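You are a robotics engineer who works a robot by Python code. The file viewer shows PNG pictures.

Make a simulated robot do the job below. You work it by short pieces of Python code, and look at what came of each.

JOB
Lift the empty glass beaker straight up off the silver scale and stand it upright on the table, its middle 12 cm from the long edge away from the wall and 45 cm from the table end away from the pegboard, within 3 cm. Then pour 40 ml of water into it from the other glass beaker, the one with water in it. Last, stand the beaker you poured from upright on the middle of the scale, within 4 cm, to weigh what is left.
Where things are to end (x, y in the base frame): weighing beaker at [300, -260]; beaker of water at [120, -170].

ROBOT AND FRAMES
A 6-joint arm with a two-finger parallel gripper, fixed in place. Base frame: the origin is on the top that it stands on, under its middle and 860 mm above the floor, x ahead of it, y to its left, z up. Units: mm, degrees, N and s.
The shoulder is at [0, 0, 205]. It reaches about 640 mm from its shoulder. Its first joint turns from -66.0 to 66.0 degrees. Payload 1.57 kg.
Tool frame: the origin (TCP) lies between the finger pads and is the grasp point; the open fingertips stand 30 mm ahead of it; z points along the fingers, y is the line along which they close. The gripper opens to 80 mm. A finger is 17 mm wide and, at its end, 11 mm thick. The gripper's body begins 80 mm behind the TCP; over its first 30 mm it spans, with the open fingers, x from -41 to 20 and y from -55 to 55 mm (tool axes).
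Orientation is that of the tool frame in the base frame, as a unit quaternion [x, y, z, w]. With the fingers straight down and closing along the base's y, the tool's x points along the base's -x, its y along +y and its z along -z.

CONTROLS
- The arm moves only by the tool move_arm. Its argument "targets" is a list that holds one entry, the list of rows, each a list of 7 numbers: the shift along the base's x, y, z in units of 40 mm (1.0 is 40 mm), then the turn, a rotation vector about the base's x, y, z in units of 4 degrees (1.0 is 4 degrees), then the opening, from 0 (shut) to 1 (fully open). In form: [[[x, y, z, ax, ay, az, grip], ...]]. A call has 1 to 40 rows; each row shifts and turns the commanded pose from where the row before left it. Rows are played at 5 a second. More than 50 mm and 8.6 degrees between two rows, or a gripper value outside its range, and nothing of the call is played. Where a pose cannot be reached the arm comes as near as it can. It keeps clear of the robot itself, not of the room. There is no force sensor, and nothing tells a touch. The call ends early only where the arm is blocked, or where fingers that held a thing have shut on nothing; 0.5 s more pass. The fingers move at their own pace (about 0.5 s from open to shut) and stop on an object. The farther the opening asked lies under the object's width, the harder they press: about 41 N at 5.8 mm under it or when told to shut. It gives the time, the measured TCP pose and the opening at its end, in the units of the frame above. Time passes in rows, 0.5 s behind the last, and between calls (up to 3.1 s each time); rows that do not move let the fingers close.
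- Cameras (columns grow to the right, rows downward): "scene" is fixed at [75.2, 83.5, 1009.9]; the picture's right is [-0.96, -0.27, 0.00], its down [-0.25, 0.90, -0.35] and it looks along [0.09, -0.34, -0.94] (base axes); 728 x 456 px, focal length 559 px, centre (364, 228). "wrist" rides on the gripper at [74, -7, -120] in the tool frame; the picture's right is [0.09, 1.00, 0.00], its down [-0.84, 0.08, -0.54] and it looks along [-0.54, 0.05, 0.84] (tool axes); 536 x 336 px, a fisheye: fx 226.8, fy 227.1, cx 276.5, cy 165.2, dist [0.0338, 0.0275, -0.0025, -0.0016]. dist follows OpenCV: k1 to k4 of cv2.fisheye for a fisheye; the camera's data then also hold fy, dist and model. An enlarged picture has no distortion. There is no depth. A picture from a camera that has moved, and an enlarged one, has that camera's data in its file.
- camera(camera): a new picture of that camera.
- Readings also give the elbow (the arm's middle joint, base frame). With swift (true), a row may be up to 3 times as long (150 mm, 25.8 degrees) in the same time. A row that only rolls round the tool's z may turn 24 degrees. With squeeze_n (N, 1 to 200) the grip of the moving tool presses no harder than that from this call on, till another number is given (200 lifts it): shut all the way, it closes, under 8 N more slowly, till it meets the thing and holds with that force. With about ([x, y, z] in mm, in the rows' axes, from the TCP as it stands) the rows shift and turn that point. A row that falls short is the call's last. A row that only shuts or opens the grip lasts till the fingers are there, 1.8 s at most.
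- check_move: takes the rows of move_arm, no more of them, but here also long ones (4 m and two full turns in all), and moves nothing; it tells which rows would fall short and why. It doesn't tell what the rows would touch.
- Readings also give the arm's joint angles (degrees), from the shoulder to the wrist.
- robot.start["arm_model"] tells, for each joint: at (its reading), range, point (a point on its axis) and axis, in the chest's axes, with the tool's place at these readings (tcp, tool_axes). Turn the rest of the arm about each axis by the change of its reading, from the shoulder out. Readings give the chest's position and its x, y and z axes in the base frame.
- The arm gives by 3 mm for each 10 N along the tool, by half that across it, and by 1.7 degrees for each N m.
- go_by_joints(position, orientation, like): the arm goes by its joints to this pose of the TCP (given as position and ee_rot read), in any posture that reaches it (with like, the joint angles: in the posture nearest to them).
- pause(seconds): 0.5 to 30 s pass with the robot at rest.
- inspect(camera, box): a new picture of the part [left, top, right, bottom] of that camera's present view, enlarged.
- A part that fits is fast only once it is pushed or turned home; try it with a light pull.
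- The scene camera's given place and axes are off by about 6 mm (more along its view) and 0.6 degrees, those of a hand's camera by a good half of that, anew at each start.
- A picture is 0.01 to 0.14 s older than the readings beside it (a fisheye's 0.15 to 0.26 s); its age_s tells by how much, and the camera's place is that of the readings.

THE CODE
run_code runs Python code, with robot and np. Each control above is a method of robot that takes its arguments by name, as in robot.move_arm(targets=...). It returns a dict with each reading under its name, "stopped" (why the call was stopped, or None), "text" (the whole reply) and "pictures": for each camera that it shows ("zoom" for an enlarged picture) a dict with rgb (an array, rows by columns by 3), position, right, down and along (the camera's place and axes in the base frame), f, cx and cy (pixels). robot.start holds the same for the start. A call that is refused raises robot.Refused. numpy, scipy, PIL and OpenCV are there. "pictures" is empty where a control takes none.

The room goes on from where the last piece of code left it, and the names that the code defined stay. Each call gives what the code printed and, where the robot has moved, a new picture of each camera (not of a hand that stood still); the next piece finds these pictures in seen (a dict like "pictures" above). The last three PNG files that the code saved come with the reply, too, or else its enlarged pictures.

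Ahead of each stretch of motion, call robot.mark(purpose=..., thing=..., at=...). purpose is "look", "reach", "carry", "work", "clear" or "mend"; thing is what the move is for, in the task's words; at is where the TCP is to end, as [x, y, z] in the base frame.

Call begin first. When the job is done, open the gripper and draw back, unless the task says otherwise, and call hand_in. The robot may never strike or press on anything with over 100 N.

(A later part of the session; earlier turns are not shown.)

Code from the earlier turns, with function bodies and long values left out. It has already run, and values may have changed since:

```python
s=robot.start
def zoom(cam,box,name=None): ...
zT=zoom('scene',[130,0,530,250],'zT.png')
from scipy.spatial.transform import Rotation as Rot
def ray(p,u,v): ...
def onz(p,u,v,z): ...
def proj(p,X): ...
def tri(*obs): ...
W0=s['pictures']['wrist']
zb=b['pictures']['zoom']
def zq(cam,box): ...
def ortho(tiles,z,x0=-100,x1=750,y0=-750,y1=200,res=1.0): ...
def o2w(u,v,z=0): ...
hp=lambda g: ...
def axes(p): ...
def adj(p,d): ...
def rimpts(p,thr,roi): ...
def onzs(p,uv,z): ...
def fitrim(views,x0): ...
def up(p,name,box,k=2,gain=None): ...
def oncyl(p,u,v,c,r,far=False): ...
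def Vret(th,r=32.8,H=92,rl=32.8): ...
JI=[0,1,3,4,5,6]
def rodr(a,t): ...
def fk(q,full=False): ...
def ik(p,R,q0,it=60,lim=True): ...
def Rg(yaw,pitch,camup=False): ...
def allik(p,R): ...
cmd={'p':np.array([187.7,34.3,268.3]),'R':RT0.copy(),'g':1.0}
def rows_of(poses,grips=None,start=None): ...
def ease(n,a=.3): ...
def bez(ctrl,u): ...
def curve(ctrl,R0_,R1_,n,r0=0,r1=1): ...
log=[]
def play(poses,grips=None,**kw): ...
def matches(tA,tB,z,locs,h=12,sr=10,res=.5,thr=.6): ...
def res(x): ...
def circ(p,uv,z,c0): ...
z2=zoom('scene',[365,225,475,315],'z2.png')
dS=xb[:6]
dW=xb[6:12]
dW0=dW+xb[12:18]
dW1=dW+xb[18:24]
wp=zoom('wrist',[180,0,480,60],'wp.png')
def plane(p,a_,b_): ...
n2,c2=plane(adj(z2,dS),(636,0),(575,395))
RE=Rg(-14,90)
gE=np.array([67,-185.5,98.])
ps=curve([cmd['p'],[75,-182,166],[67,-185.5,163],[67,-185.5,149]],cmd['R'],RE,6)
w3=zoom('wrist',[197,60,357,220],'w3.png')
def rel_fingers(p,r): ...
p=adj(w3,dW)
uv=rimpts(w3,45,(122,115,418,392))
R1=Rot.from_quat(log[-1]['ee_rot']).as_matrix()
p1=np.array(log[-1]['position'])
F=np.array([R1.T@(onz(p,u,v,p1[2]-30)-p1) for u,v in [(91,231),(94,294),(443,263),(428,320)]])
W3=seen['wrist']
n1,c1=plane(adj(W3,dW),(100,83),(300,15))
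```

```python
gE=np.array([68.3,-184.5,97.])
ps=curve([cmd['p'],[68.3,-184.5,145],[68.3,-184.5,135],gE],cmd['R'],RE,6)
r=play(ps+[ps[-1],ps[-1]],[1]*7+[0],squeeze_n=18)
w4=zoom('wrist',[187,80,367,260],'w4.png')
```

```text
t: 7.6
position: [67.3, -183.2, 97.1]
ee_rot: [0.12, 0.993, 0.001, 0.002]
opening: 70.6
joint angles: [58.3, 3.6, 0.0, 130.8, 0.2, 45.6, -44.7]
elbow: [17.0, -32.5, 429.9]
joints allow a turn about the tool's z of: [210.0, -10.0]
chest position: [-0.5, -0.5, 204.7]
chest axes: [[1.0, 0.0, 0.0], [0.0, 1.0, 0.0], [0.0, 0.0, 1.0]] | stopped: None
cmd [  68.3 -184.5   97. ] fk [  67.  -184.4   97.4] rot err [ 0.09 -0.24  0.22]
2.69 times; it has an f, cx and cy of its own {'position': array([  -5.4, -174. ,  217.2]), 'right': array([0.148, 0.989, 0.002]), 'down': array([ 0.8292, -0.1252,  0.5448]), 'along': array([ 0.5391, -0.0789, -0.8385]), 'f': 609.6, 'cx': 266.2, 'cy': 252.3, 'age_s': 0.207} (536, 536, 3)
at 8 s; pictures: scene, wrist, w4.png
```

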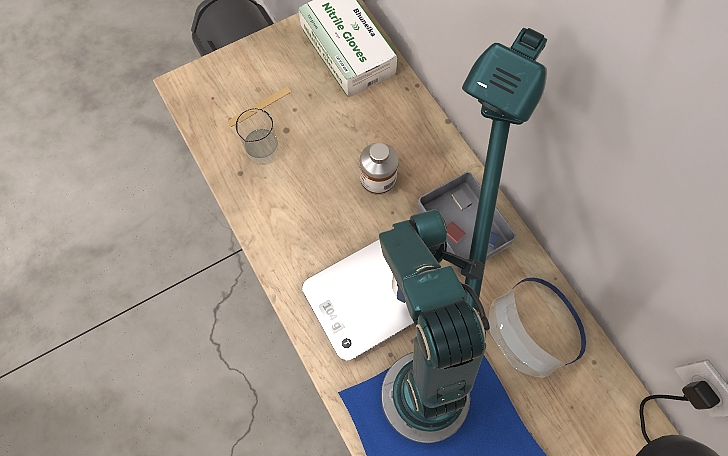

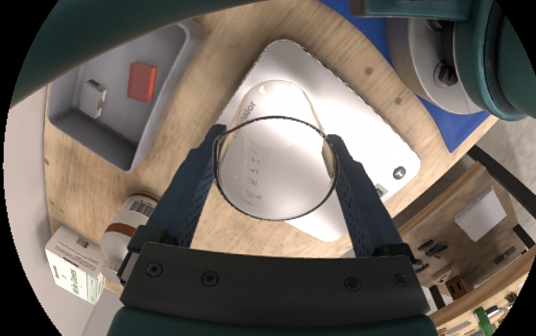

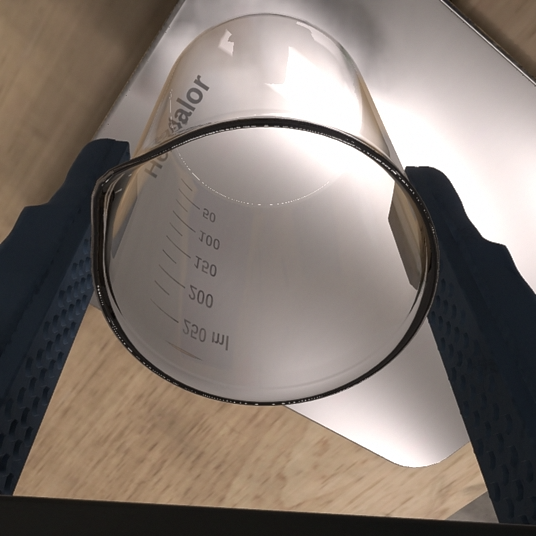

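```python
def boxpts(x,y,z,d=5):
    g=[np.linspace(a_,b_,max(2,int(abs(b_-a_)/d)+1)) for a_,b_ in (x,y,z)];P=np.stack(np.meshgrid(*g),-1).reshape(-1,3)
    k=np.zeros(len(P),bool)
    for i,l in enumerate((x,y,z)): k|=np.isclose(P[:,i],l[0])|np.isclose(P[:,i],l[1])
    return P[k]
def cylpts(r,z0,z1,d=5,n=36):
    t=np.linspace(0,2*np.pi,n,endpoint=False);return np.array([[r*np.cos(a_),r*np.sin(a_),z] for z in np.linspace(z0,z1,int(abs(z1-z0)/d)+1) for a_ in t])
CA=np.array([[.091,.996,0],[-.838,.076,-.54],[-.538,.05,.841]]).T
def hand(o=80):
    h=o/2
    return dict(fing=np.vstack([boxpts((-9,9),(sg*h,sg*(h+12)),(10,30),4) for sg in(1,-1)]+[boxpts((-10,10),(sg*h,sg*(h+18)),(-80,10),4) for sg in(1,-1)]),
      body=np.vstack([boxpts((-41,20),(-56,56),(-110,-80)),cylpts(42,-150,-110),cylpts(33,-245,-150)]),
      cam=np.vstack([boxpts((-17,17),(-17,17),(-32,3))@CA.T+[74,-7,-120],boxpts((25,75),(-17,7),(-150,-122))]))
def dcyl(P,c,r,z0,z1):
    a_=np.hypot(P[:,0]-c[0],P[:,1]-c[1])-r;b_=np.maximum(P[:,2]-z1,z0-P[:,2]);return float((np.hypot(np.maximum(a_,0),np.maximum(b_,0))+np.minimum(np.maximum(a_,b_),0)).min())
print('cap',tri((adj(zT,dS),454,277),(adj(W0,dW0),31,91)), 'bottle foot',onz(adj(zT,dS),452,352,0))
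cW=np.array([423.5,-391.]);cR=np.array([300,-260.]);cB=np.array([178,-391.]);H80=hand(80);H70=hand(70)
def clear(p,R,Hd=H80,obst=None):
    out={}
    for k,P in Hd.items():
        Q=P@R.T+p;out[k]=[round(dcyl(Q,*o)) for o in (obst or [(cR,36,0,95),(cB,37,0,140)])]+[round(Q[:,2].min())]
    return out
SP=86.
def pourpose(Rgr,zg,th,az,lip,cpos=None):
    # beaker frame: x to the spout, z up the axis, origin at its foot
    B0=Rot.from_euler('z',SP,degrees=True).as_matrix();B=Rot.from_euler('ZY',[az,th],degrees=True).as_matrix()
    o=lip-B@np.array([37,0,92.]);return o+B@np.array([0,0,zg]),B@B0.T@Rgr,o,B
BK=cylpts(35,0,94,3,48)
for pitch in (30,35):
  for yaw in (-26,-22,-18):
    for zg in (45,55):
        R=Rg(yaw,pitch);p=np.r_[cW,zg];q,e=ik(p,R,[51,74,59,-74,-28,55])
        print(pitch,yaw,zg,q.round(),round(e,1),clear(p,R),'pre',clear(p-R[:,2]*65,R))
        az=50;S_=np.array([np.cos(np.radians(az)),np.sin(np.radians(az)),0])
        for th in (66,78):
            P,Q,o,B=pourpose(R,zg,th,az,np.r_[cR,118]-10*S_);q2,e=ik(P,Q,[45,50,120,-20,-50,-60])
            print('     pour',th,P.round(),q2.round(),round(e,1),clear(P,Q,H70),round(dcyl(BK@B.T+o,cR,36,0,95)),round(dcyl(BK@B.T+o,cB,37,0,140)))
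```

```text
cap (array([ 181.4, -384.9,  111.1]), [0.8, 0.8]) bottle foot [ 172.67540082 -353.62535468    0.        ]
30 -26 45 [ 47.  74.  61. -56. -22.  43.] 0.0 {'fing': [58, 118, 22], 'body': [4, 42, 64], 'cam': [18, 58, 21]} pre {'fing': [13, 66, 55], 'body': [5, 36, 96], 'cam': [23, 44, 54]}
     pour 66 [ 256. -312.  133.] [ 21.  58. 112.  55. -89. -67.] 0.0 {'fing': [-11, 43, 75], 'body': [0, 114, 65], 'cam': [72, 126, 58]} 13 20
     pour 78 [ 259. -309.  144.] [ 22.  62. 110.  52. -98. -75.] 0.0 {'fing': [-8, 63, 76], 'body': [-3, 120, 60], 'cam': [72, 119, 70]} 19 36
30 -26 55 [ 47.  72.  62. -58. -22.  45.] 0.0 {'fing': [58, 118, 32], 'body': [10, 46, 74], 'cam': [18, 58, 31]} pre {'fing': [22, 66, 65], 'body': [15, 38, 106], 'cam': [23, 44, 64]}
     pour 66 [ 262. -305.  137.] [ 19.  57. 111.  56. -89. -68.] 0.0 {'fing': [-10, 53, 79], 'body': [5, 122, 69], 'cam': [72, 132, 62]} 13 20
     pour 78 [ 265. -301.  146.] [ 19.  61. 110.  54. -97. -76.] 0.0 {'fing': [-8, 72, 78], 'body': [2, 129, 62], 'cam': [72, 126, 72]} 19 36
30 -22 45 [ 50.  75.  58. -69. -26.  52.] 0.0 {'fing': [55, 120, 22], 'body': [11, 29, 64], 'cam': [29, 49, 21]} pre {'fing': [12, 66, 55], 'body': [5, 26, 96], 'cam': [36, 28, 54]}
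     pour 66 [ 256. -312.  133.] [ 22.  55. 115.  53. -86. -68.] 0.0 {'fing': [-8, 44, 78], 'body': [4, 112, 70], 'cam': [76, 126, 68]} 13 20
     pour 78 [ 259. -309.  144.] [ 22.  59. 114.  51. -94. -77.] 0.0 {'fing': [-5, 63, 79], 'body': [1, 119, 68], 'cam': [77, 121, 81]} 19 36
30 -22 55 [ 50.  73.  59. -70. -26.  53.] 0.0 {'fing': [55, 120, 32], 'body': [16, 33, 74], 'cam': [29, 49, 31]} pre {'fing': [21, 66, 65], 'body': [15, 27, 106], 'cam': [36, 28, 64]}
     pour 66 [ 262. -305.  137.] [ 20.  54. 114.  55. -86. -70.] 0.0 {'fing': [-8, 54, 82], 'body': [9, 121, 74], 'cam': [77, 132, 72]} 13 20
     pour 78 [ 265. -301.  146.] [ 20.  58. 113.  53. -94. -78.] 0.0 {'fing': [-6, 72, 81], 'body': [6, 128, 70], 'cam': [76, 128, 83]} 19 36
30 -18 45 [ 53.  78.  52. -81. -30.  61.] 0.0 {'fing': [52, 123, 22], 'body': [18, 17, 64], 'cam': [40, 42, 21]} pre {'fing': [13, 67, 55], 'body': [5, 17, 96], 'cam': [48, 12, 54]}
     pour 66 [ 256. -312.  133.] [ 23.  52. 118.  51. -83. -70.] 0.0 {'fing': [-6, 44, 81], 'body': [8, 110, 75], 'cam': [81, 124, 79]} 13 20
     pour 78 [ 259. -309.  144.] [ 22.  55. 116.  50. -90. -79.] 0.0 {'fing': [-3, 63, 83], 'body': [5, 119, 74], 'cam': [82, 122, 92]} 19 36
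30 -18 55 [ 53.  76.  53. -82. -30.  62.] 0.0 {'fing': [52, 123, 32], 'body': [23, 22, 74], 'cam': [40, 42, 31]} pre {'fing': [21, 67, 65], 'body': [15, 18, 106], 'cam': [48, 12, 64]}
     pour 66 [ 262. -305.  137.] [ 21.  51. 117.  53. -82. -72.] 0.0 {'fing': [-6, 54, 85], 'body': [13, 119, 79], 'cam': [81, 130, 83]} 13 20
     pour 78 [ 265. -301.  146.] [ 20.  55. 116.  52. -90. -80.] 0.0 {'fing': [-3, 72, 85], 'body': [10, 127, 76], 'cam': [81, 129, 94]} 19 36
35 -26 45 [ 49.  74.  57. -79. -19.  65.] 0.0 {'fing': [61, 120, 20], 'body': [14, 51, 74], 'cam': [18, 57, 35]} pre {'fing': [25, 71, 58], 'body': [17, 43, 111], 'cam': [22, 44, 72]}
     pour 66 [ 256. -312.  133.] [ 20.  56. 108.  61. -85. -72.] 0.0 {'fing': [-10, 41, 79], 'body': [-2, 118, 69], 'cam': [69, 135, 64]} 13 20
     pour 78 [ 259. -309.  144.] [ 20.  61. 106.  58. -94. -79.] 0.0 {'fing': [-8, 61, 78], 'body': [-5, 125, 66], 'cam': [68, 129, 72]} 19 36
35 -26 55 [ 49.  72.  58. -82. -19.  68.] 0.0 {'fing': [61, 120, 30], 'body': [20, 55, 84], 'cam': [18, 57, 45]} pre {'fing': [33, 71, 68], 'body': [27, 46, 121], 'cam': [23, 44, 82]}
     pour 66 [ 262. -305.  137.] [ 18.  55. 108.  63. -85. -73.] 0.0 {'fing': [-10, 51, 83], 'body': [4, 127, 74], 'cam': [70, 141, 68]} 13 20
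     pour 78 [ 265. -301.  146.] [ 18.  60. 106.  60. -93. -80.] 0.0 {'fing': [-8, 69, 80], 'body': [1, 134, 68], 'cam': [69, 136, 74]} 19 36
35 -22 45 [ 51.  76.  52. -91. -24.  73.] 0.0 {'fing': [58, 123, 20], 'body': [19, 40, 74], 'cam': [29, 48, 35]} pre {'fing': [24, 72, 58], 'body': [17, 33, 111], 'cam': [34, 28, 72]}
     pour 66 [ 256. -312.  133.] [ 20.  53. 111.  59. -82. -74.] 0.0 {'fing': [-8, 42, 82], 'body': [2, 117, 74], 'cam': [73, 134, 74]} 13 20
     pour 78 [ 259. -309.  144.] [ 20.  57. 109.  58. -90. -81.] 0.0 {'fing': [-6, 61, 81], 'body': [-1, 124, 71], 'cam': [73, 130, 83]} 19 36
35 -22 55 [ 52.  74.  53. -94. -24.  76.] 0.0 {'fing': [58, 123, 30], 'body': [25, 45, 84], 'cam': [29, 48, 45]} pre {'fing': [32, 72, 68], 'body': [27, 37, 121], 'cam': [35, 28, 82]}
     pour 66 [ 262. -305.  137.] [ 19.  52. 110.  61. -81. -75.] 0.0 {'fing': [-8, 51, 86], 'body': [7, 125, 78], 'cam': [74, 140, 78]} 13 20
     pour 78 [ 265. -301.  146.] [ 18.  57. 109.  59. -90. -82.] 0.0 {'fing': [-6, 70, 83], 'body': [4, 133, 73], 'cam': [74, 137, 85]} 19 36
35 -18 45 [  54.   80.   43. -104.  -30.   83.] 0.0 {'fing': [55, 126, 20], 'body': [26, 30, 74], 'cam': [40, 41, 35]} pre {'fing': [24, 73, 58], 'body': [18, 24, 111], 'cam': [47, 13, 72]}
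     pour 66 [ 256. -312.  133.] [ 21.  50. 114.  58. -78. -76.] 0.0 {'fing': [-7, 42, 81], 'body': [6, 115, 78], 'cam': [78, 132, 84]} 13 20
     pour 78 [ 259. -309.  144.] [ 20.  54. 112.  57. -87. -84.] 0.0 {'fing': [-3, 61, 85], 'body': [2, 124, 77], 'cam': [78, 131, 95]} 19 36
35 -18 55 [  54.   78.   44. -105.  -30.   85.] 0.0 {'fing': [55, 126, 30], 'body': [29, 36, 84], 'cam': [40, 41, 45]} pre {'fing': [32, 73, 68], 'body': [27, 28, 121], 'cam': [48, 13, 82]}
     pour 66 [ 262. -305.  137.] [ 19.  49. 113.  60. -78. -78.] 0.0 {'fing': [-7, 52, 85], 'body': [12, 124, 82], 'cam': [79, 138, 88]} 13 20
     pour 78 [ 265. -301.  146.] [ 18.  54. 111.  59. -87. -85.] 0.0 {'fing': [-4, 70, 87], 'body': [8, 133, 79], 'cam': [78, 138, 97]} 19 36
at 8 s; pictures: none, as the robot has not moved
```

```python
def poly(pts,rad,n=400):
    pts=[np.array(p,float) for p in pts];out=[pts[0]]
    for i in range(1,len(pts)-1):
        a_,b_,c_=pts[i-1],pts[i],pts[i+1];ra,rb=rad[i-1]
        p_=b_+(a_-b_)/np.linalg.norm(a_-b_)*ra;q_=b_+(c_-b_)/np.linalg.norm(c_-b_)*rb
        out+=[bez([p_,b_,q_],u) for u in np.linspace(0,1,30)]
    out.append(pts[-1]);P=np.array(out);L=np.r_[0,np.cumsum(np.linalg.norm(np.diff(P,axis=0),axis=1))]
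    return lambda e:np.array([np.interp(e*L[-1],L,P[:,k]) for k in range(3)])
f=poly([cmd['p'],cmd['p']+[0,0,70],[300,-260,140],[300,-260,84]],[(25,60),(70,35)])
ps=[(f(e),RE) for e in ease(17,.36)]
print(np.array([p for p,_ in ps]).round())
print(robot.check_move(targets=[rows_of(ps)])['text'])
robot.mark(purpose='carry',thing='empty glass beaker',at=[300,-260,78])
r=play(ps,0.0)
w5=zoom('wrist',[187,80,367,260],'w5.png')
for w,rd in ((w4,log[-2]),(w5,log[-1])):
    R1=Rot.from_quat(rd['ee_rot']).as_matrix();p1=np.array(rd['position']);uv=rimpts(w,45,(150,110,385,412))
    c=circ(adj(w,dW),uv,p1[2]+14.5,p1[:2]);print(c.round(1),(R1.T@(np.r_[c[:2],p1[2]+14.5]-p1)).round(1))
```

```text
[[  68. -184.   98.]
 [  68. -184.  102.]
 [  68. -184.  113.]
 [  68. -184.  133.]
 [  76. -187.  156.]
 [ 103. -196.  162.]
 [ 133. -206.  159.]
 [ 163. -215.  156.]
 [ 192. -225.  153.]
 [ 222. -234.  149.]
 [ 251. -244.  145.]
 [ 279. -253.  136.]
 [ 297. -259.  119.]
 [ 300. -260.  100.]
 [ 300. -260.   89.]
 [ 300. -260.   85.]
 [ 300. -260.   84.]]
every row is in reach
t: 11.3
position: [300.2, -260.1, 85.4]
ee_rot: [0.12, 0.993, 0.001, 0.002]
opening: 70.6
joint angles: [35.1, 55.8, 0.0, 45.5, 0.2, 78.7, -21.3]
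elbow: [164.6, -115.1, 313.6]
joints allow a turn about the tool's z of: [190.0, -150.0]
chest position: [-0.5, -0.5, 204.7]
chest axes: [[1.0, 0.0, 0.0], [0.0, 1.0, 0.0], [0.0, 0.0, 1.0]] | stopped: None
cmd [ 300. -260.   84.] fk [ 300.3 -259.5   84.1] rot err [ 0.09 -0.24  0.22]
2.69 times; it has an f, cx and cy of its own {'position': array([ 227.1, -249. ,  204.2]), 'right': array([0.1474, 0.9891, 0.0023]), 'down': array([ 0.8309, -0.1251,  0.5422]), 'along': array([ 0.5365, -0.078 , -0.8403]), 'f': 609.6, 'cx': 266.2, 'cy': 252.3, 'age_s': 0.218} (536, 536, 3)
[  69.7 -184.3   35.3] [ -2.7  -0.5 -14.5]
[ 300.9 -259.1   34.7] [ -0.5   1.2 -14.5]
at 11 s; pictures: scene, wrist, w5.png
```

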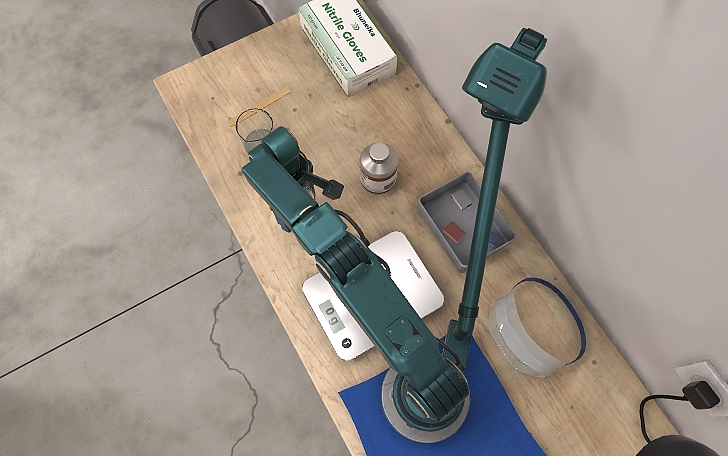

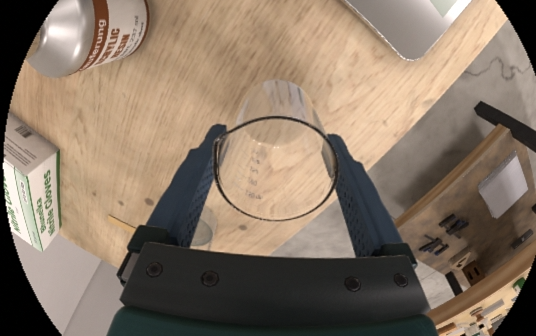

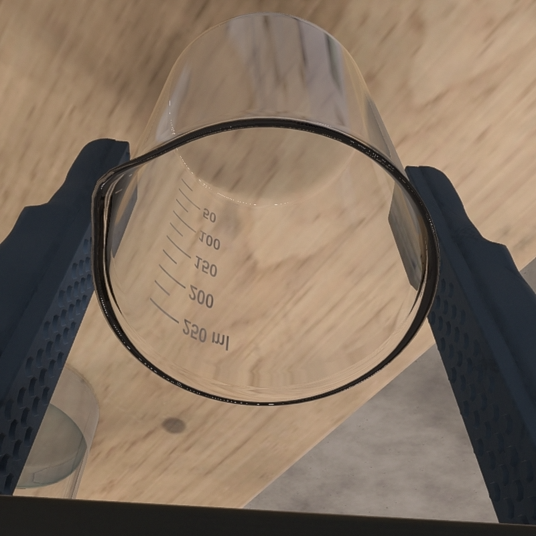

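```python
pl=np.array([300,-260,77.3])
ps=[(cmd['p']+(pl-cmd['p'])*e,RE) for e in (.45,.85,1,1)]
r=play(ps,0.0)
w6=zoom('wrist',[187,80,367,260],'w6.png')
R1=Rot.from_quat(r['ee_rot']).as_matrix();p1=np.array(r['position'])
def intool(p,rd):
    R1=Rot.from_quat(rd['ee_rot']).as_matrix();q=dict(p);q['position']=np.array([73.,-7.3,-118.5])
    for k in('right','down','along'): q[k]=R1.T@p[k]
    return q
T0=intool(W0,s)
for u,v in [(345,138),(354,150),(360,161),(368,164),(381,185),(392,207),(412,241)]:
    o,d=ray(T0,u,v);print((o+d*(8.5-o[0])/d[0]).round(1))
```

```text
t: 12.1
position: [300.4, -259.5, 79.2]
ee_rot: [0.12, 0.993, 0.0, 0.002]
opening: 70.6
joint angles: [35.1, 55.9, 0.0, 46.7, 0.2, 77.4, -21.3]
elbow: [164.6, -115.1, 313.6]
joints allow a turn about the tool's z of: [190.0, -150.0]
chest position: [-0.5, -0.5, 204.7]
chest axes: [[1.0, 0.0, 0.0], [0.0, 1.0, 0.0], [0.0, 0.0, 1.0]] | stopped: None
cmd [ 300.  -260.    77.3] fk [ 300.1 -259.4   79.4] rot err [-0.03 -0.23  0.22]
2.69 times; it has an f, cx and cy of its own {'position': array([ 228.7, -249.3,  199.3]), 'right': array([0.1478, 0.989 , 0.0034]), 'down': array([ 0.8302, -0.126 ,  0.543 ]), 'along': array([ 0.5374, -0.0775, -0.8397]), 'f': 609.6, 'cx': 266.2, 'cy': 252.3, 'age_s': 0.234} (536, 536, 3)
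[ 8.5 48.4 25.7]
[ 8.5 50.   8.1]
[ 8.5 49.7 -5.7]
[ 8.5 54.2 -8.5]
[  8.5  54.5 -29.3]
[  8.5  53.7 -46.6]
[  8.5  54.8 -67.5]
at 12 s; pictures: scene, wrist, w6.png
```

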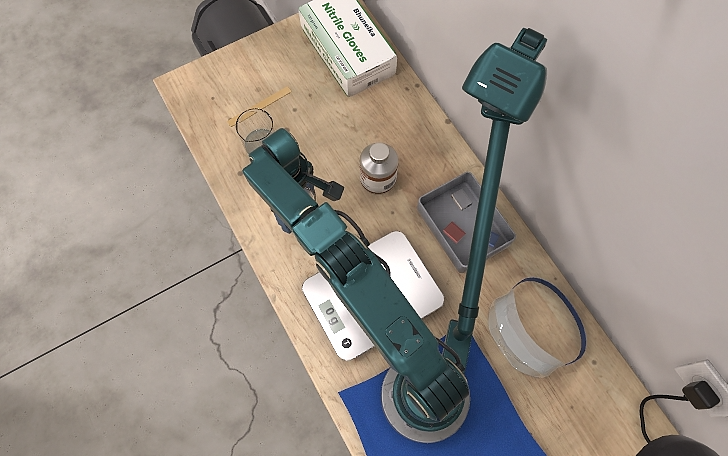

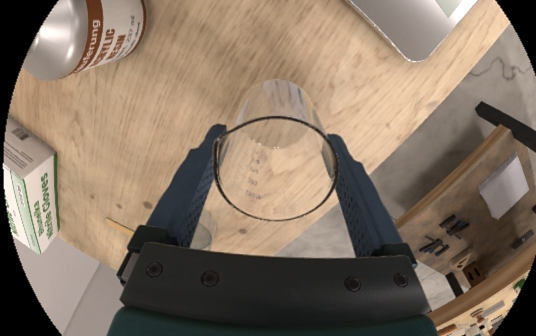

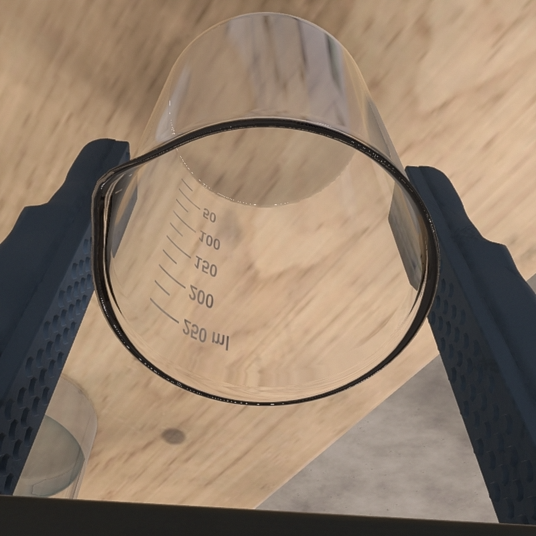

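```python
def hand(o=80):
    h=o/2
    return dict(fing=np.vstack([boxpts((-9,9),(sg*h,sg*(h+11.5)),(-5,30),4) for sg in(1,-1)]+[boxpts((-9,9),(sg*h,sg*(h+15.5)),(-80,-5),4) for sg in(1,-1)]),
      body=np.vstack([boxpts((-41,20),(-56,56),(-110,-80)),cylpts(42,-150,-110),cylpts(33,-245,-150)]),
      cam=np.vstack([boxpts((-17,17),(-17,17),(-32,3))@CA.T+[74,-7,-120],boxpts((25,75),(-17,7),(-150,-122))]))
H80=hand(80);H70=hand(70);HA70=np.vstack(list(H70.values()));HA80=np.vstack(list(H80.values()))
def ST(az): a_=np.radians(az);return np.array([np.cos(a_),np.sin(a_),0]),np.array([np.sin(a_),-np.cos(a_),0])
for pitch in (28,32,36):
  for yaw in (-23,-19):
    for zg in (38,44,52):
        R=Rg(yaw,pitch);p=np.r_[cW,zg];q,e=ik(p,R,[51,74,59,-74,-28,55])
        pre=p-R[:,2]*55+[0,0,18]
        S_,T_=ST(65);hs=[]
        for th in (68,78):
            for h in range(105,150):
                P,Q,o,B=pourpose(R,zg,th,65,np.r_[cR,h]-13*S_-3*T_)
                if min(dcyl(HA70@Q.T+P,cR,35.5,0,94),dcyl(BK@B.T+o,cR,35.5,0,94))>=7:break
            hs.append(h)
        print(pitch,yaw,zg,q.round(),round(e,1),np.min(list(clear(p,R,H80).values()),0),'pre',np.min(list(clear(pre,R,H80).values()),0),'lip z',hs)
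```

```text
28 -23 38 [ 49.  77.  59. -59. -27.  43.] 0.0 [ 6 28  8] pre [ 8 31 52] lip z [133, 133]
28 -23 44 [ 49.  75.  60. -59. -27.  43.] 0.0 [ 7 29 14] pre [13 32 58] lip z [133, 131]
28 -23 52 [ 49.  74.  61. -60. -26.  44.] 0.0 [ 9 32 22] pre [21 32 66] lip z [133, 130]
28 -19 38 [ 52.  79.  54. -71. -30.  51.] 0.0 [13 13  8] pre [ 9 18 52] lip z [130, 126]
28 -19 44 [ 52.  78.  55. -71. -30.  52.] 0.0 [14 16 14] pre [14 18 58] lip z [130, 126]
28 -19 52 [ 52.  76.  56. -72. -30.  53.] 0.0 [17 19 22] pre [21 18 66] lip z [130, 126]
32 -23 38 [ 50.  76.  56. -72. -23.  56.] 0.0 [10 34 14] pre [17 33 62] lip z [133, 133]
32 -23 44 [ 50.  75.  57. -73. -23.  57.] 0.0 [12 36 20] pre [23 33 68] lip z [133, 132]
32 -23 52 [ 50.  73.  58. -74. -23.  58.] 0.0 [17 39 28] pre [30 33 76] lip z [133, 129]
32 -19 38 [ 52.  79.  51. -85. -28.  65.] 0.0 [16 21 14] pre [18 18 62] lip z [130, 127]
32 -19 44 [ 52.  78.  51. -85. -28.  66.] 0.0 [19 24 20] pre [23 18 68] lip z [130, 126]
32 -19 52 [ 52.  76.  52. -87. -28.  67.] 0.0 [23 28 28] pre [31 18 76] lip z [130, 126]
36 -23 38 [ 51.  77.  51. -93. -22.  76.] 0.0 [16 42 13] pre [26 33 63] lip z [133, 133]
36 -23 44 [ 51.  76.  52. -94. -23.  77.] 0.0 [19 45 19] pre [29 33 69] lip z [133, 132]
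36 -23 52 [ 51.  75.  52. -96. -23.  79.] 0.0 [24 49 27] pre [30 33 77] lip z [132, 130]
36 -19 38 [  54.   81.   42. -105.  -28.   85.] 0.0 [22 31 13] pre [27 18 63] lip z [130, 128]
36 -19 44 [  54.   80.   43. -106.  -29.   86.] 0.0 [25 35 19] pre [32 18 69] lip z [130, 126]
36 -19 52 [  54.   78.   44. -107.  -29.   87.] 0.0 [29 39 27] pre [40 18 77] lip z [130, 126]
at 12 s; pictures: none, as the robot has not moved
```

```python
OB=[(cR,36,0,95),(cB,37,0,115),(cW,36,0,95)]
def cl(p,R,HA=HA80,ob=OB):
    Q=HA@R.T+p;return [round(dcyl(Q,*o)) for o in ob]+[round(Q[:,2].min())]
RG_=Rg(-21,33);pG=np.r_[cW,50.]
qn=np.array(log[-1]['joint angles'])[JI]
for zr in (140,150):
  q1,e=ik(np.array([300,-260,zr]),RE,qn);print(q1.round(),e)
  for yaw,back,upz in ((-24,80,25),(-26,85,35),(-26,70,50),(-28,80,50)):
    Rp=Rg(yaw,33);pp=pG-Rp[:,2]*back+[0,0,upz];q2,e=ik(pp,Rp,[51,60,80,-60,-28,50])
    tr=[fk(q1+(q2-q1)*u) for u in np.linspace(0,1,21)]
    print('  ',pp.round(),q2.round(),round(e,1),np.min([cl(*t) for t in tr],0),[t[0].round().tolist() for t in tr[5:16:5]])
for yaw in (-95,-105,-115,-125,-135):
    R=Rg(yaw,33)
    for z in (68,110):
        q,e=ik(np.array([120,-168,z]),R,[10,40,135,60,-80,-60]);print(yaw,z,q.round(),round(e,1))
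```

```text
[ 35.  61.  19.  -0. 100. -21.] 0.008844261208967264
   [ 362. -364.  119.] [ 53.  47.  93. -63. -27.  43.] 0.0 [-5 19  0 84] [[297.0, -365.0, 130.0], [303.0, -432.0, 137.0], [333.0, -435.0, 135.0]]
   [ 359. -360.  131.] [ 51.  43.  96. -60. -25.  43.] 0.0 [-3 31 10 87] [[298.0, -359.0, 132.0], [304.0, -424.0, 141.0], [331.0, -427.0, 143.0]]
   [ 371. -365.  138.] [ 51.  45.  91. -66. -23.  50.] 0.0 [-1 37 20 91] [[297.0, -364.0, 137.0], [305.0, -432.0, 152.0], [338.0, -436.0, 156.0]]
   [ 364. -360.  144.] [ 50.  41.  95. -59. -21.  45.] 0.0 [-1 45 21 91] [[299.0, -356.0, 135.0], [307.0, -418.0, 148.0], [335.0, -423.0, 153.0]]
[ 35.  61.  15.  -0. 104. -21.] 12.067610122761518
   [ 362. -364.  119.] [ 53.  47.  93. -63. -27.  43.] 0.0 [ 3 18 -1 91] [[296.0, -365.0, 137.0], [302.0, -435.0, 143.0], [333.0, -438.0, 138.0]]
   [ 359. -360.  131.] [ 51.  43.  96. -60. -25.  43.] 0.0 [ 5 31 11 95] [[297.0, -360.0, 140.0], [303.0, -426.0, 147.0], [331.0, -430.0, 146.0]]
   [ 371. -365.  138.] [ 51.  45.  91. -66. -23.  50.] 0.0 [ 7 37 20 99] [[295.0, -365.0, 144.0], [304.0, -434.0, 158.0], [337.0, -439.0, 159.0]]
   [ 364. -360.  144.] [ 50.  41.  95. -59. -21.  45.] 0.0 [ 7 45 23 98] [[298.0, -356.0, 143.0], [306.0, -421.0, 153.0], [334.0, -426.0, 156.0]]
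-95 68 [ -2.  35. 144.  98. -57.  -1.] 0.0
-95 110 [  0.  17. 144. 106. -60. -21.] 0.0
-105 68 [  3.  35. 136. 108. -60. -11.] 0.0
-105 110 [  4.  21. 136. 114. -64. -26.] 0.0
-115 68 [  7.  36. 127. 117. -63. -17.] 0.0
-115 110 [  8.  24. 128. 121. -69. -29.] 0.0
-125 68 [ 11.  39. 119. 124. -68. -22.] 0.0
-125 110 [ 12.  28. 120. 127. -74. -31.] 0.0
-135 68 [ 15.  41. 112. 130. -73. -25.] 0.0
-135 110 [ 16.  32. 112. 132. -79. -32.] 0.0
at 12 s; pictures: none, as the robot has not moved
```

```python
for pA,RA in (([306,-268,165],Rg(-22,55)),([312,-278,165],Rg(-28,48)),([315,-285,165],Rg(-32,45))):
  pA=np.array(pA,float);q1,e=ik(pA,RA,qn);print(pA,q1.round(),round(e,2),cl(pA,RA))
  for yaw,pit,back,upz in ((-26,33,85,40),(-28,30,85,50),(-32,28,85,55),(-30,31,80,50)):
    Rp=Rg(yaw,pit);pp=pG-Rp[:,2]*back+[0,0,upz];q2,e=ik(pp,Rp,[51,60,80,-40,-28,30])
    tr=[fk(q1+(q2-q1)*u) for u in np.linspace(0,1,21)]
    ap=curve([pp,pG-RG_[:,2]*25+[0,0,8],pG],Rp,RG_,12)
    print('  ',pp.round(),q2.round(),round(e,1),np.min([cl(*t) for t in tr],0),[t[0].round().tolist() for t in tr[5:16:5]],np.min([cl(*t) for t in ap],0))
```

```text
[ 306. -268.  165.] [ 42.  23.  90.  19.  36. -32.] 0.01 [40, 99, 108, 135]
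   [ 359. -360.  136.] [ 52.  42.  96. -61. -24.  45.] 0.0 [ 30  42  31 112] [[291.0, -340.0, 160.0], [299.0, -383.0, 164.0], [328.0, -390.0, 159.0]] [20 37  3 26]
   [ 359. -356.  142.] [ 49.  41.  99. -48. -25.  34.] 0.0 [ 28  47  36 119] [[295.0, -331.0, 157.0], [302.0, -370.0, 159.0], [327.0, -380.0, 156.0]] [19 39  3 26]
   [ 360. -351.  145.] [ 45.  39. 101. -29. -24.  21.] 0.0 [ 27  62  39 115] [[302.0, -319.0, 154.0], [311.0, -352.0, 152.0], [332.0, -363.0, 150.0]] [13 43  2 26]
   [ 364. -357.  141.] [ 47.  41.  97. -44. -22.  33.] 0.0 [ 28  55  33 118] [[298.0, -327.0, 156.0], [307.0, -364.0, 156.0], [332.0, -375.0, 153.0]] [17 42  3 26]
[ 312. -278.  165.] [ 41.  21.  97.  23.  22. -31.] 0.0 [42, 96, 104, 137]
   [ 359. -360.  136.] [ 52.  42.  96. -61. -24.  45.] 0.0 [ 37  43  32 112] [[299.0, -340.0, 163.0], [308.0, -376.0, 167.0], [333.0, -383.0, 160.0]] [20 37  3 26]
   [ 359. -356.  142.] [ 49.  41.  99. -48. -25.  34.] 0.0 [ 36  49  38 119] [[302.0, -333.0, 160.0], [309.0, -366.0, 162.0], [331.0, -375.0, 158.0]] [19 39  3 26]
   [ 360. -351.  145.] [ 45.  39. 101. -29. -24.  21.] 0.0 [ 28  64  40 115] [[307.0, -322.0, 157.0], [315.0, -350.0, 155.0], [334.0, -361.0, 153.0]] [13 43  2 26]
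   [ 364. -357.  141.] [ 47.  41.  97. -44. -22.  33.] 0.0 [ 33  57  34 118] [[305.0, -328.0, 159.0], [314.0, -360.0, 159.0], [336.0, -370.0, 155.0]] [17 42  3 26]
[ 315. -285.  165.] [ 40.  21. 100.  21.  15. -26.] 0.0 [44, 94, 101, 137]
   [ 359. -360.  136.] [ 52.  42.  96. -61. -24.  45.] 0.0 [ 42  45  33 112] [[307.0, -339.0, 166.0], [317.0, -371.0, 168.0], [338.0, -378.0, 160.0]] [20 37  3 26]
   [ 359. -356.  142.] [ 49.  41.  99. -48. -25.  34.] 0.0 [ 38  52  38 119] [[309.0, -333.0, 163.0], [317.0, -362.0, 164.0], [336.0, -370.0, 159.0]] [19 39  3 26]
   [ 360. -351.  145.] [ 45.  39. 101. -29. -24.  21.] 0.0 [ 28  66  41 115] [[313.0, -323.0, 160.0], [321.0, -348.0, 158.0], [338.0, -357.0, 154.0]] [13 43  2 26]
   [ 364. -357.  141.] [ 47.  41.  97. -44. -22.  33.] 0.0 [ 33  59  35 118] [[312.0, -329.0, 162.0], [321.0, -357.0, 161.0], [341.0, -366.0, 156.0]] [17 42  3 26]
at 12 s; pictures: none, as the robot has not moved
```

```python
sm=lambda t:(lambda u:u*u*(3-2*u))(np.clip(t,0,1))
pA=np.array([314,-282,162.]);f=poly([cmd['p'],[300,-260,156],pA],[(28,22)])
ps=[(f(e),Rg(-14-18*sm((e-.55)/.45),90-45*np.clip((e-.12)/.88,0,1)**1.5)) for e in ease(12,.3)]
q=qn
for P,Q in ps:
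    q,e=ik(P,Q,q);print(P.round(),q.round(),round(e,1),cl(P,Q))
rows=rows_of(ps,1.0);print(max(np.linalg.norm(r_[3:6])*4 for r_ in rows));print(robot.check_move(targets=[rows])['text'])
```

```text
[ 300. -260.   78.] [ 35.  56.  47.  -0.  77. -21.] 0.0 [4, 91, 103, 48]
[ 300. -260.   82.] [ 35.  56.  46.  -0.  78. -21.] 0.0 [4, 91, 106, 52]
[ 300. -260.   92.] [ 35.  55.  44.   0.  80. -21.] 0.0 [4, 90, 112, 61]
[ 300. -260.  103.] [ 36.  51.  49.   1.  77. -22.] 0.0 [4, 90, 112, 73]
[ 300. -260.  115.] [ 37.  45.  57.   3.  71. -23.] 0.0 [4, 90, 110, 84]
[ 300. -260.  127.] [ 38.  39.  66.   6.  64. -26.] 0.0 [4, 91, 108, 95]
[ 300. -261.  138.] [ 39.  33.  74.   9.  55. -28.] 0.0 [12, 93, 106, 107]
[ 303. -264.  149.] [ 40.  27.  83.  12.  45. -26.] 0.0 [23, 93, 108, 118]
[ 307. -271.  157.] [ 39.  23.  93.  13.  31. -21.] 0.0 [33, 93, 108, 128]
[ 311. -278.  161.] [ 39.  21.  99.  15.  20. -20.] 0.0 [38, 93, 104, 132]
[ 314. -281.  162.] [ 39.  21. 101.  20.  15. -25.] 0.0 [41, 93, 102, 134]
[ 314. -282.  162.] [ 40.  21. 101.  22.  14. -27.] 0.0 [41, 93, 102, 134]
10.43141091869674
every row is in reach
at 12 s; pictures: scene, wrist
```

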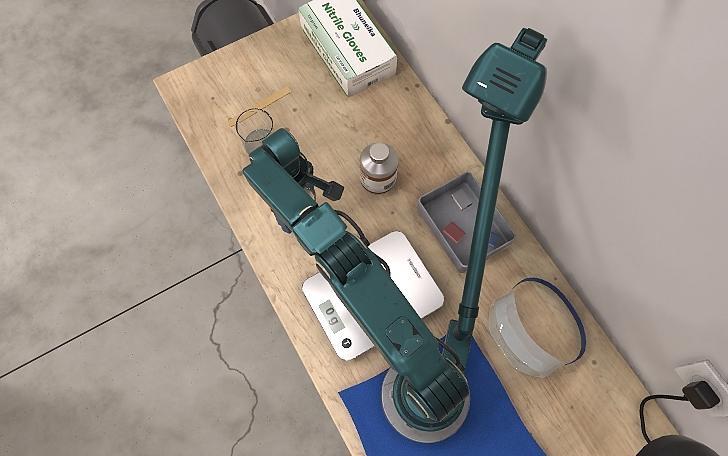

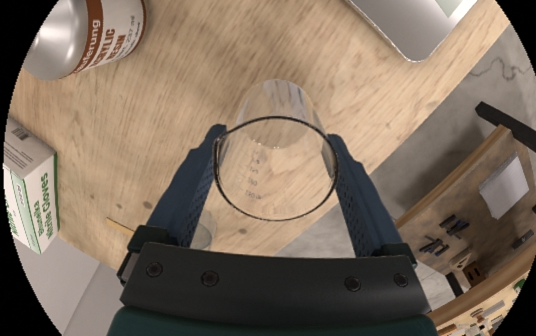

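```python
ps=[(f(e),Rg(-14-18*sm((e-.52)/.48),90-45*np.clip((e-.16)/.84,0,1)**1.5)) for e in ease(15,.28)]
ps=[(cmd['p'],cmd['R'])]+ps
print(max(np.linalg.norm(r_[3:6])*4 for r_ in rows_of(ps,1.0)))
robot.mark(purpose='clear',thing='empty glass beaker',at=pA.tolist())
r=play(ps,1.0)
```

```text
8.17218586134962
t: 16.0
position: [313.5, -281.3, 162.3]
ee_rot: [0.256, 0.888, -0.106, 0.368]
opening: 79.9
joint angles: [39.3, 20.6, 0.0, 101.3, 21.5, 14.1, -26.0]
elbow: [78.9, -65.8, 408.9]
joints allow a turn about the tool's z of: [200.0, -150.0]
chest position: [-0.5, -0.5, 204.7]
chest axes: [[1.0, 0.0, 0.0], [0.0, 1.0, 0.0], [0.0, 0.0, 1.0]] | stopped: None
cmd [ 314. -282.  162.] fk [ 314.  -281.   163.5] rot err [-0.   -0.02 -0.16]
at 16 s; pictures: scene, wrist
```

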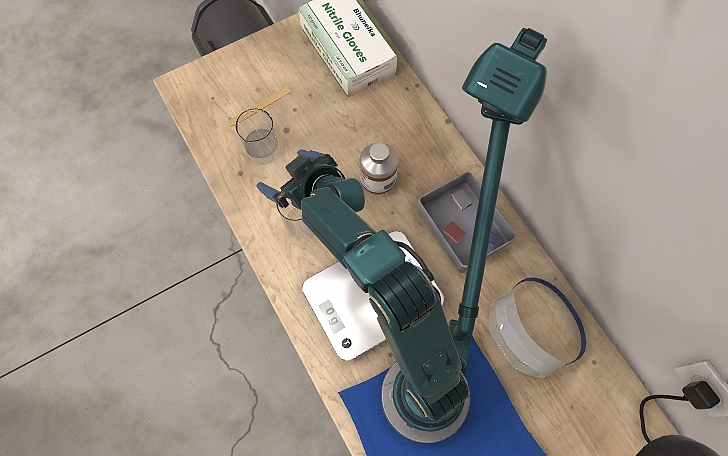

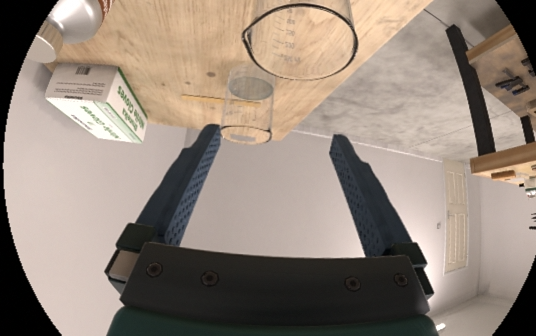

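```python
w7=zoom('wrist',[202,55,294,150],'w7.png');w8=zoom('wrist',[235,0,365,90],'w8.png');w9=zoom('wrist',[222,58,280,116],'w9.png')
rd7=log[-1]
```

```text
5.00 times; it has an f, cx and cy of its own {'position': array([ 195.4, -212.1,  196.7]), 'right': array([ 0.4742,  0.878 , -0.0658]), 'down': array([ 0.2151, -0.043 ,  0.9757]), 'along': array([ 0.8537, -0.4768, -0.2093]), 'f': 1133.5, 'cx': 428.0, 'cy': 611.8, 'age_s': 0.212} (536, 536, 3)
3.35 times; it has an f, cx and cy of its own {'position': array([ 195.4, -212.1,  196.7]), 'right': array([ 0.4742,  0.878 , -0.0658]), 'down': array([ 0.2151, -0.043 ,  0.9757]), 'along': array([ 0.8537, -0.4768, -0.2093]), 'f': 759.7, 'cx': 166.0, 'cy': 742.9, 'age_s': 0.212} (536, 536, 3)
8.01 times; it has an f, cx and cy of its own {'position': array([ 195.4, -212.1,  196.7]), 'right': array([ 0.4742,  0.878 , -0.0658]), 'down': array([ 0.2151, -0.043 ,  0.9757]), 'along': array([ 0.8537, -0.4768, -0.2093]), 'f': 1817.8, 'cx': 491.0, 'cy': 935.4, 'age_s': 0.212} (536, 536, 3)
at 16 s; pictures: w7.png, w8.png, w9.png
```

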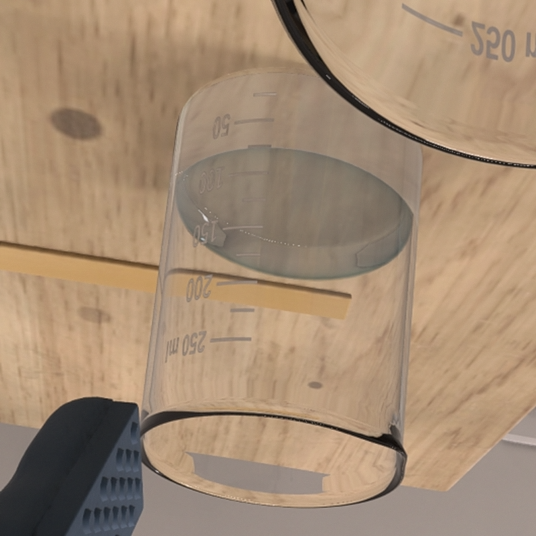

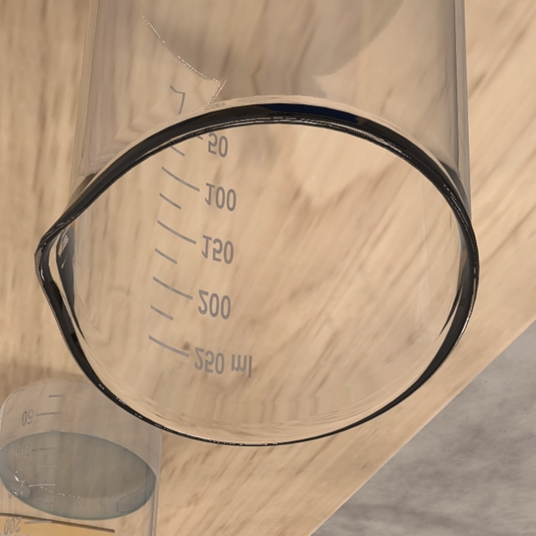

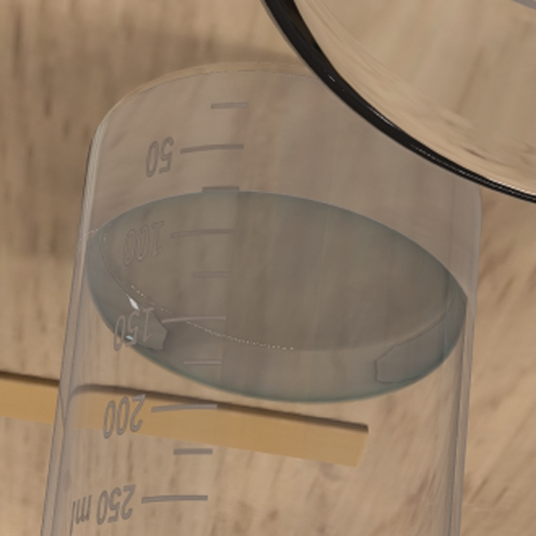

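```python
dWc=dW+np.array([-1.8,0,0,0,0,0])
uv=rimpts(w8,60,(30,95,485,450));print('receiver',circ(adj(w8,dWc),uv,93,cR))
uv7=rimpts(w7,60,(146,400,415,512));print('source',circ(adj(w7,dWc),uv7,93,cW))
Rp=Rg(-28,31);pp=pG-Rp[:,2]*80+[0,0,38];qn=np.array(log[-1]['joint angles'])[JI];q2,e=ik(pp,Rp,[51,60,80,-40,-28,30])
tr=[fk(qn+(q2-qn)*u) for u in np.linspace(0,1,21)];print(pp,q2,np.min([cl(*t) for t in tr],0))
robot.mark(purpose='reach',thing='beaker of water',at=pG.tolist())
r=robot.go_by_joints(position=pp.tolist(),orientation=Rot.from_matrix(Rp).as_quat().tolist(),like=np.insert(q2,2,0).tolist());print(r['text'],r['stopped']);log.append(r)
cmd['p'],cmd['R']=pp,Rp
```

```text
receiver [ 303.96402606 -261.22593153   35.7911103 ]
source [ 436.10517407 -400.1756785    36.98015579]
[ 362.95329561 -358.80674622  129.20304599] [ 48.95657729  43.44322158  96.67912416 -47.1783328  -24.69927132
  33.27840797] [ 29  50  27 106]
t: 18.2
position: [364.0, -358.7, 129.5]
ee_rot: [0.211, 0.844, -0.119, 0.478]
opening: 79.9
joint angles: [48.8, 43.4, 0.0, 96.8, -46.4, -24.7, 32.7]
elbow: [115.3, -131.0, 356.3]
chest position: [-0.5, -0.5, 204.7]
chest axes: [[1.0, 0.0, 0.0], [0.0, 1.0, 0.0], [0.0, 0.0, 1.0]] None
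at 18 s; pictures: scene, wrist
```

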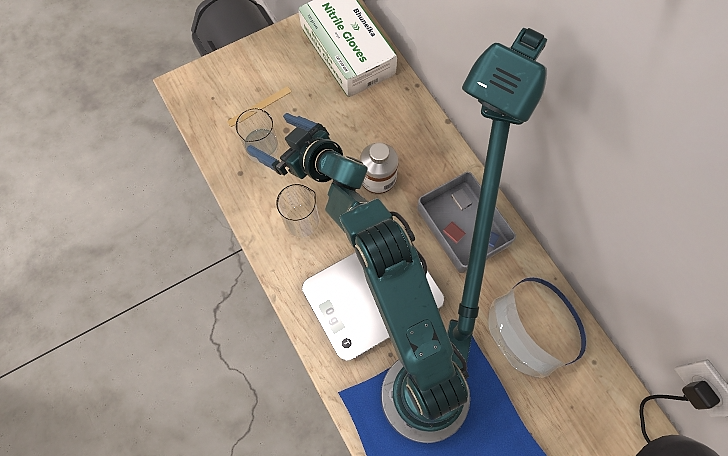

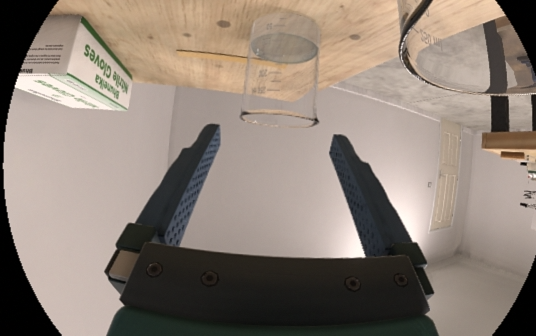

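```python
w10=zoom('wrist',[222,5,340,135],'w10.png');zR0=zoom('scene',[260,172,336,248],'zR0.png');zW1=zoom('scene',[228,100,348,176],'zW1.png');rd10=log[-1]
uv=rimpts(zR0,50,(215,55,490,310))
for z in (93,96):print('receiver scene',circ(adj(zR0,dS),uv,z,cR))
uv=rimpts(zW1,42,(35,40,290,175));print('source scene',circ(adj(zW1,dS),uv,94,cW))
print('w8+scene',fitrim([(adj(zR0,dS),rimpts(zR0,50,(215,55,490,310))),(adj(w8,dWc),rimpts(w8,60,(30,95,485,450)))],[300,-260,94,34]))
```

```text
3.31 times; it has an f, cx and cy of its own {'position': array([ 236.5, -298.5,  127.2]), 'right': array([ 0.4278,  0.9004, -0.0792]), 'down': array([0.0054, 0.0851, 0.9964]), 'along': array([ 0.9039, -0.4267,  0.0316]), 'f': 750.0, 'cx': 249.1, 'cy': 635.9, 'age_s': 0.229} (536, 536, 3)
6.00 times; it has an f, cx and cy of its own {'position': array([  75.2,   83.5, 1009.9]), 'right': array([-0.9625, -0.2712,  0.    ]), 'down': array([-0.2541,  0.9017, -0.3497]), 'along': array([ 0.0949, -0.3366, -0.9368]), 'f': 3354.8, 'cx': 760.0, 'cy': 336.0, 'age_s': 0.077} (456, 728, 3)
6.00 times; it has an f, cx and cy of its own {'position': array([  75.2,   83.5, 1009.9]), 'right': array([-0.9625, -0.2712,  0.    ]), 'down': array([-0.2541,  0.9017, -0.3497]), 'along': array([ 0.0949, -0.3366, -0.9368]), 'f': 3354.8, 'cx': 820.0, 'cy': 768.0, 'age_s': 0.077} (456, 728, 3)
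receiver scene [ 301.62301602 -258.94924807   34.41745969]
receiver scene [ 300.88995681 -257.82642305   34.30520411]
source scene [ 425.30739793 -390.14047625   34.31232411]
w8+scene [ 300.31523622 -258.81933332   96.49472605   34.31716499]
at 18 s; pictures: w10.png, zR0.png, zW1.png
```

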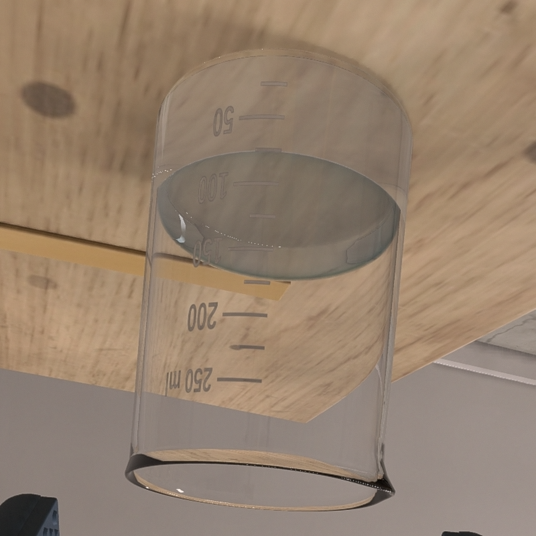

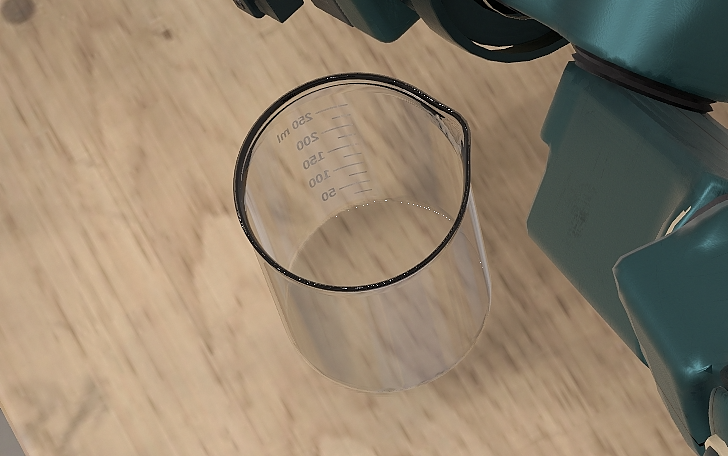

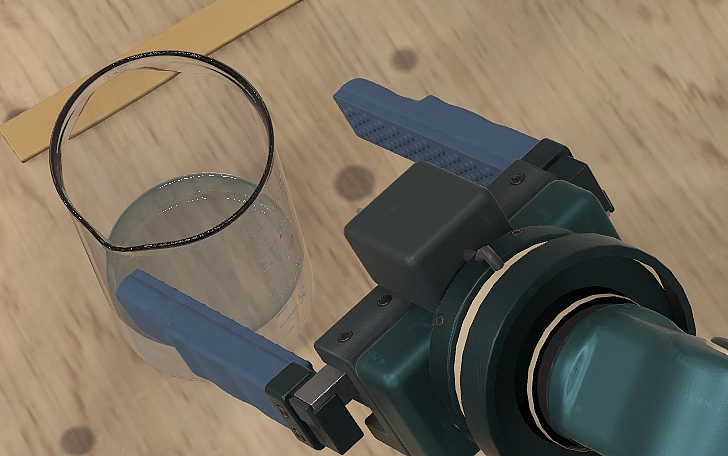

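```python
R1=Rot.from_quat(rd10['ee_rot']).as_matrix();p1=np.array(rd10['position']);pf,Rf=fk(np.array(rd10['joint angles'])[JI]);print(p1,pf.round(1))
for t,(u,v) in (((-8.3,-41,30),(334,96)),((8.3,-41,30),(358,135)),((-8.3,41,30),(132,269))):
    X=p1+R1@np.array(t);print(X.round(1),(onz(adj(zW1,dS),u,v,X[2])-X).round(1))
p=adj(w10,dWc)
nL,cL=plane(p,(159,118),(132,450));nR,cR_=plane(p,(412,145),(385,450));print(nL,nR)
for r_ in (34.3,34.8):
  for z in (20,80):
    c0=np.r_[cW,z];sL,sR=np.sign(nL@c0-cL),np.sign(nR@c0-cR_)
    print(r_,np.linalg.solve([nL,nR,[0,0,1]],[cL+sL*r_,cR_+sR*r_,z]).round(1))
for u,v,sg in ((60,494,-1),(443,533,1)):
    o,d=ray(p,u,v);o=R1.T@(o-p1);d=R1.T@d;print('tip',(o+d*(30-o[2])/d[2]).round(1))
cW2=np.array([424.5,-391.])
for n,(u,v) in {0:(280,48),25:(275,83),50:(272,116),75:(268,149),100:(266,183),200:(255,314),250:(250,380),'rim':(255,464)}.items(): print(n,oncyl(p,u,v,cW2,34.5).round(1))
print('water',oncyl(p,268,151.5,cW2,32.8).round(1),oncyl(p,280,280,cW2,32.8,True).round(1),'far rim',oncyl(p,270,509,cW2,34.3,True))
print('spout',tri((p,395,491),(adj(zW1,dS),110,249)))
```

```text
[ 364.  -358.7  129.5] [ 363.  -358.6  129.2]
[ 371.2 -409.   121.1] [-1.4  2.1 -0. ]
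[ 363.7 -405.   106.9] [-0.7  1.6  0. ]
[ 409.8 -336.6  121.2] [ 0.4  2.3 -0. ]
[-0.5758635  -0.81752308 -0.00610239] [-0.2786248  -0.96039588 -0.00282351]
34.3 [ 427.5 -390.9   20. ]
34.3 [ 426.8 -390.9   80. ]
34.8 [ 430.2 -392.3   20. ]
34.8 [ 429.5 -392.2   80. ]
tip [  9.9 -41.5  30. ]
tip [ 8.7 39.7 30. ]
0 [ 392.8 -377.4    0.5]
25 [ 392.6 -377.8    8.2]
50 [ 392.6 -377.9   15.5]
75 [ 392.5 -378.2   22.8]
100 [ 392.5 -378.    30.3]
200 [ 392.5 -378.1   59.5]
250 [ 392.5 -378.1   74.3]
rim [ 393.6 -375.7   93.1]
water [ 394.  -378.9   22.3] [ 455.4 -402.    22.1] far rim [ 457.58889569 -400.03410107   93.56105875]
spout (array([ 429.8, -352.6,   92.7]), [0.1, 0.1])
at 18 s; pictures: none, as the robot has not moved
```

```python
cW=np.array([426.2,-390.7]);cR=np.array([301.2,-260.]);SP=84.5;OB=[(cR,36,0,95),(cB,37,0,115),(cW,35,0,95)]
pG=np.r_[cW,50.];RG_=Rg(-21,33)
ps=[]
for e in ease(12,.35):
    yaw=-28+7*sm(e/.9);pit=31+2*e;Q=Rg(yaw,pit)
    b_,u_=bez([[80,38],[32,6],[0,0]],e);P=pG-Q[:,2]*b_+[0,0,u_]
    P=P+(pp-(pG-Rp[:,2]*80+[0,0,38]))*(1-sm(e/.2));ps.append((P,Q))
q=np.array(log[-1]['joint angles'])[JI]
for P,Q in ps:
    q,e=ik(P,Q,q);print(P.round(),q.round(),round(e,1),cl(P,Q,ob=OB))
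t_=robot.check_move(targets=[rows_of(ps,1.0)])['text'];print(t_)
if t_.startswith('every'):
    robot.mark(purpose='reach',thing='beaker of water',at=pG.tolist())
    r=play(ps,1.0)
    w11=zoom('wrist',[177,60,377,260],'w11.png');zW2=zoom('scene',[222,100,342,176],'zW2.png')
```

```text
[ 363. -359.  129.] [ 49.  44.  96. -47. -25.  33.] 0.0 [29, 52, 29, 105]
[ 366. -360.  125.] [ 49.  45.  95. -47. -25.  33.] 0.0 [26, 52, 25, 101]
[ 374. -364.  116.] [ 48.  48.  92. -48. -24.  34.] 0.0 [20, 52, 18, 93]
[ 382. -369.  104.] [ 48.  52.  88. -50. -24.  36.] 0.0 [18, 48, 9, 81]
[ 390. -374.   92.] [ 49.  56.  83. -55. -25.  40.] 0.0 [19, 44, 6, 69]
[ 398. -378.   82.] [ 50.  60.  77. -61. -25.  44.] 0.0 [22, 41, 5, 58]
[ 406. -382.   72.] [ 50.  64.  71. -68. -25.  50.] 0.0 [20, 40, 5, 48]
[ 413. -386.   63.] [ 51.  69.  65. -74. -26.  56.] 0.0 [18, 41, 5, 40]
[ 420. -388.   56.] [ 51.  72.  59. -80. -25.  62.] 0.0 [21, 45, 5, 33]
[ 424. -390.   52.] [ 51.  75.  55. -84. -25.  66.] 0.0 [20, 48, 5, 28]
[ 426. -391.   50.] [ 51.  76.  53. -86. -25.  68.] 0.0 [20, 49, 5, 26]
[ 426. -391.   50.] [ 51.  76.  53. -86. -25.  68.] 0.0 [20, 49, 5, 26]
every row is in reach
t: 20.8
position: [426.1, -391.1, 50.0]
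ee_rot: [0.161, 0.865, -0.088, 0.468]
opening: 79.9
joint angles: [51.3, 75.9, 0.0, 52.6, -87.0, -24.9, 68.9]
elbow: [141.6, -176.6, 236.7]
joints allow a turn about the tool's z of: [100.0, -240.0]
chest position: [-0.5, -0.5, 204.7]
chest axes: [[1.0, 0.0, 0.0], [0.0, 1.0, 0.0], [0.0, 0.0, 1.0]] | stopped: None
cmd [ 426.2 -390.7   50. ] fk [ 425.9 -391.    50.1] rot err [-0.03  0.17 -0.14]
2.36 times; it has an f, cx and cy of its own {'position': array([ 293.5, -346.5,   55.2]), 'right': array([ 0.3111,  0.9472, -0.0774]), 'down': array([0.0325, 0.0708, 0.997 ]), 'along': array([ 0.9499, -0.3127, -0.0088]), 'f': 534.9, 'cx': 266.2, 'cy': 283.4, 'age_s': 0.238} (536, 536, 3)
6.00 times; it has an f, cx and cy of its own {'position': array([  75.2,   83.5, 1009.9]), 'right': array([-0.9625, -0.2712,  0.    ]), 'down': array([-0.2541,  0.9017, -0.3497]), 'along': array([ 0.0949, -0.3366, -0.9368]), 'f': 3354.8, 'cx': 856.0, 'cy': 768.0, 'age_s': 0.087} (456, 728, 3)
at 21 s; pictures: scene, wrist, w11.png, zW2.png
```

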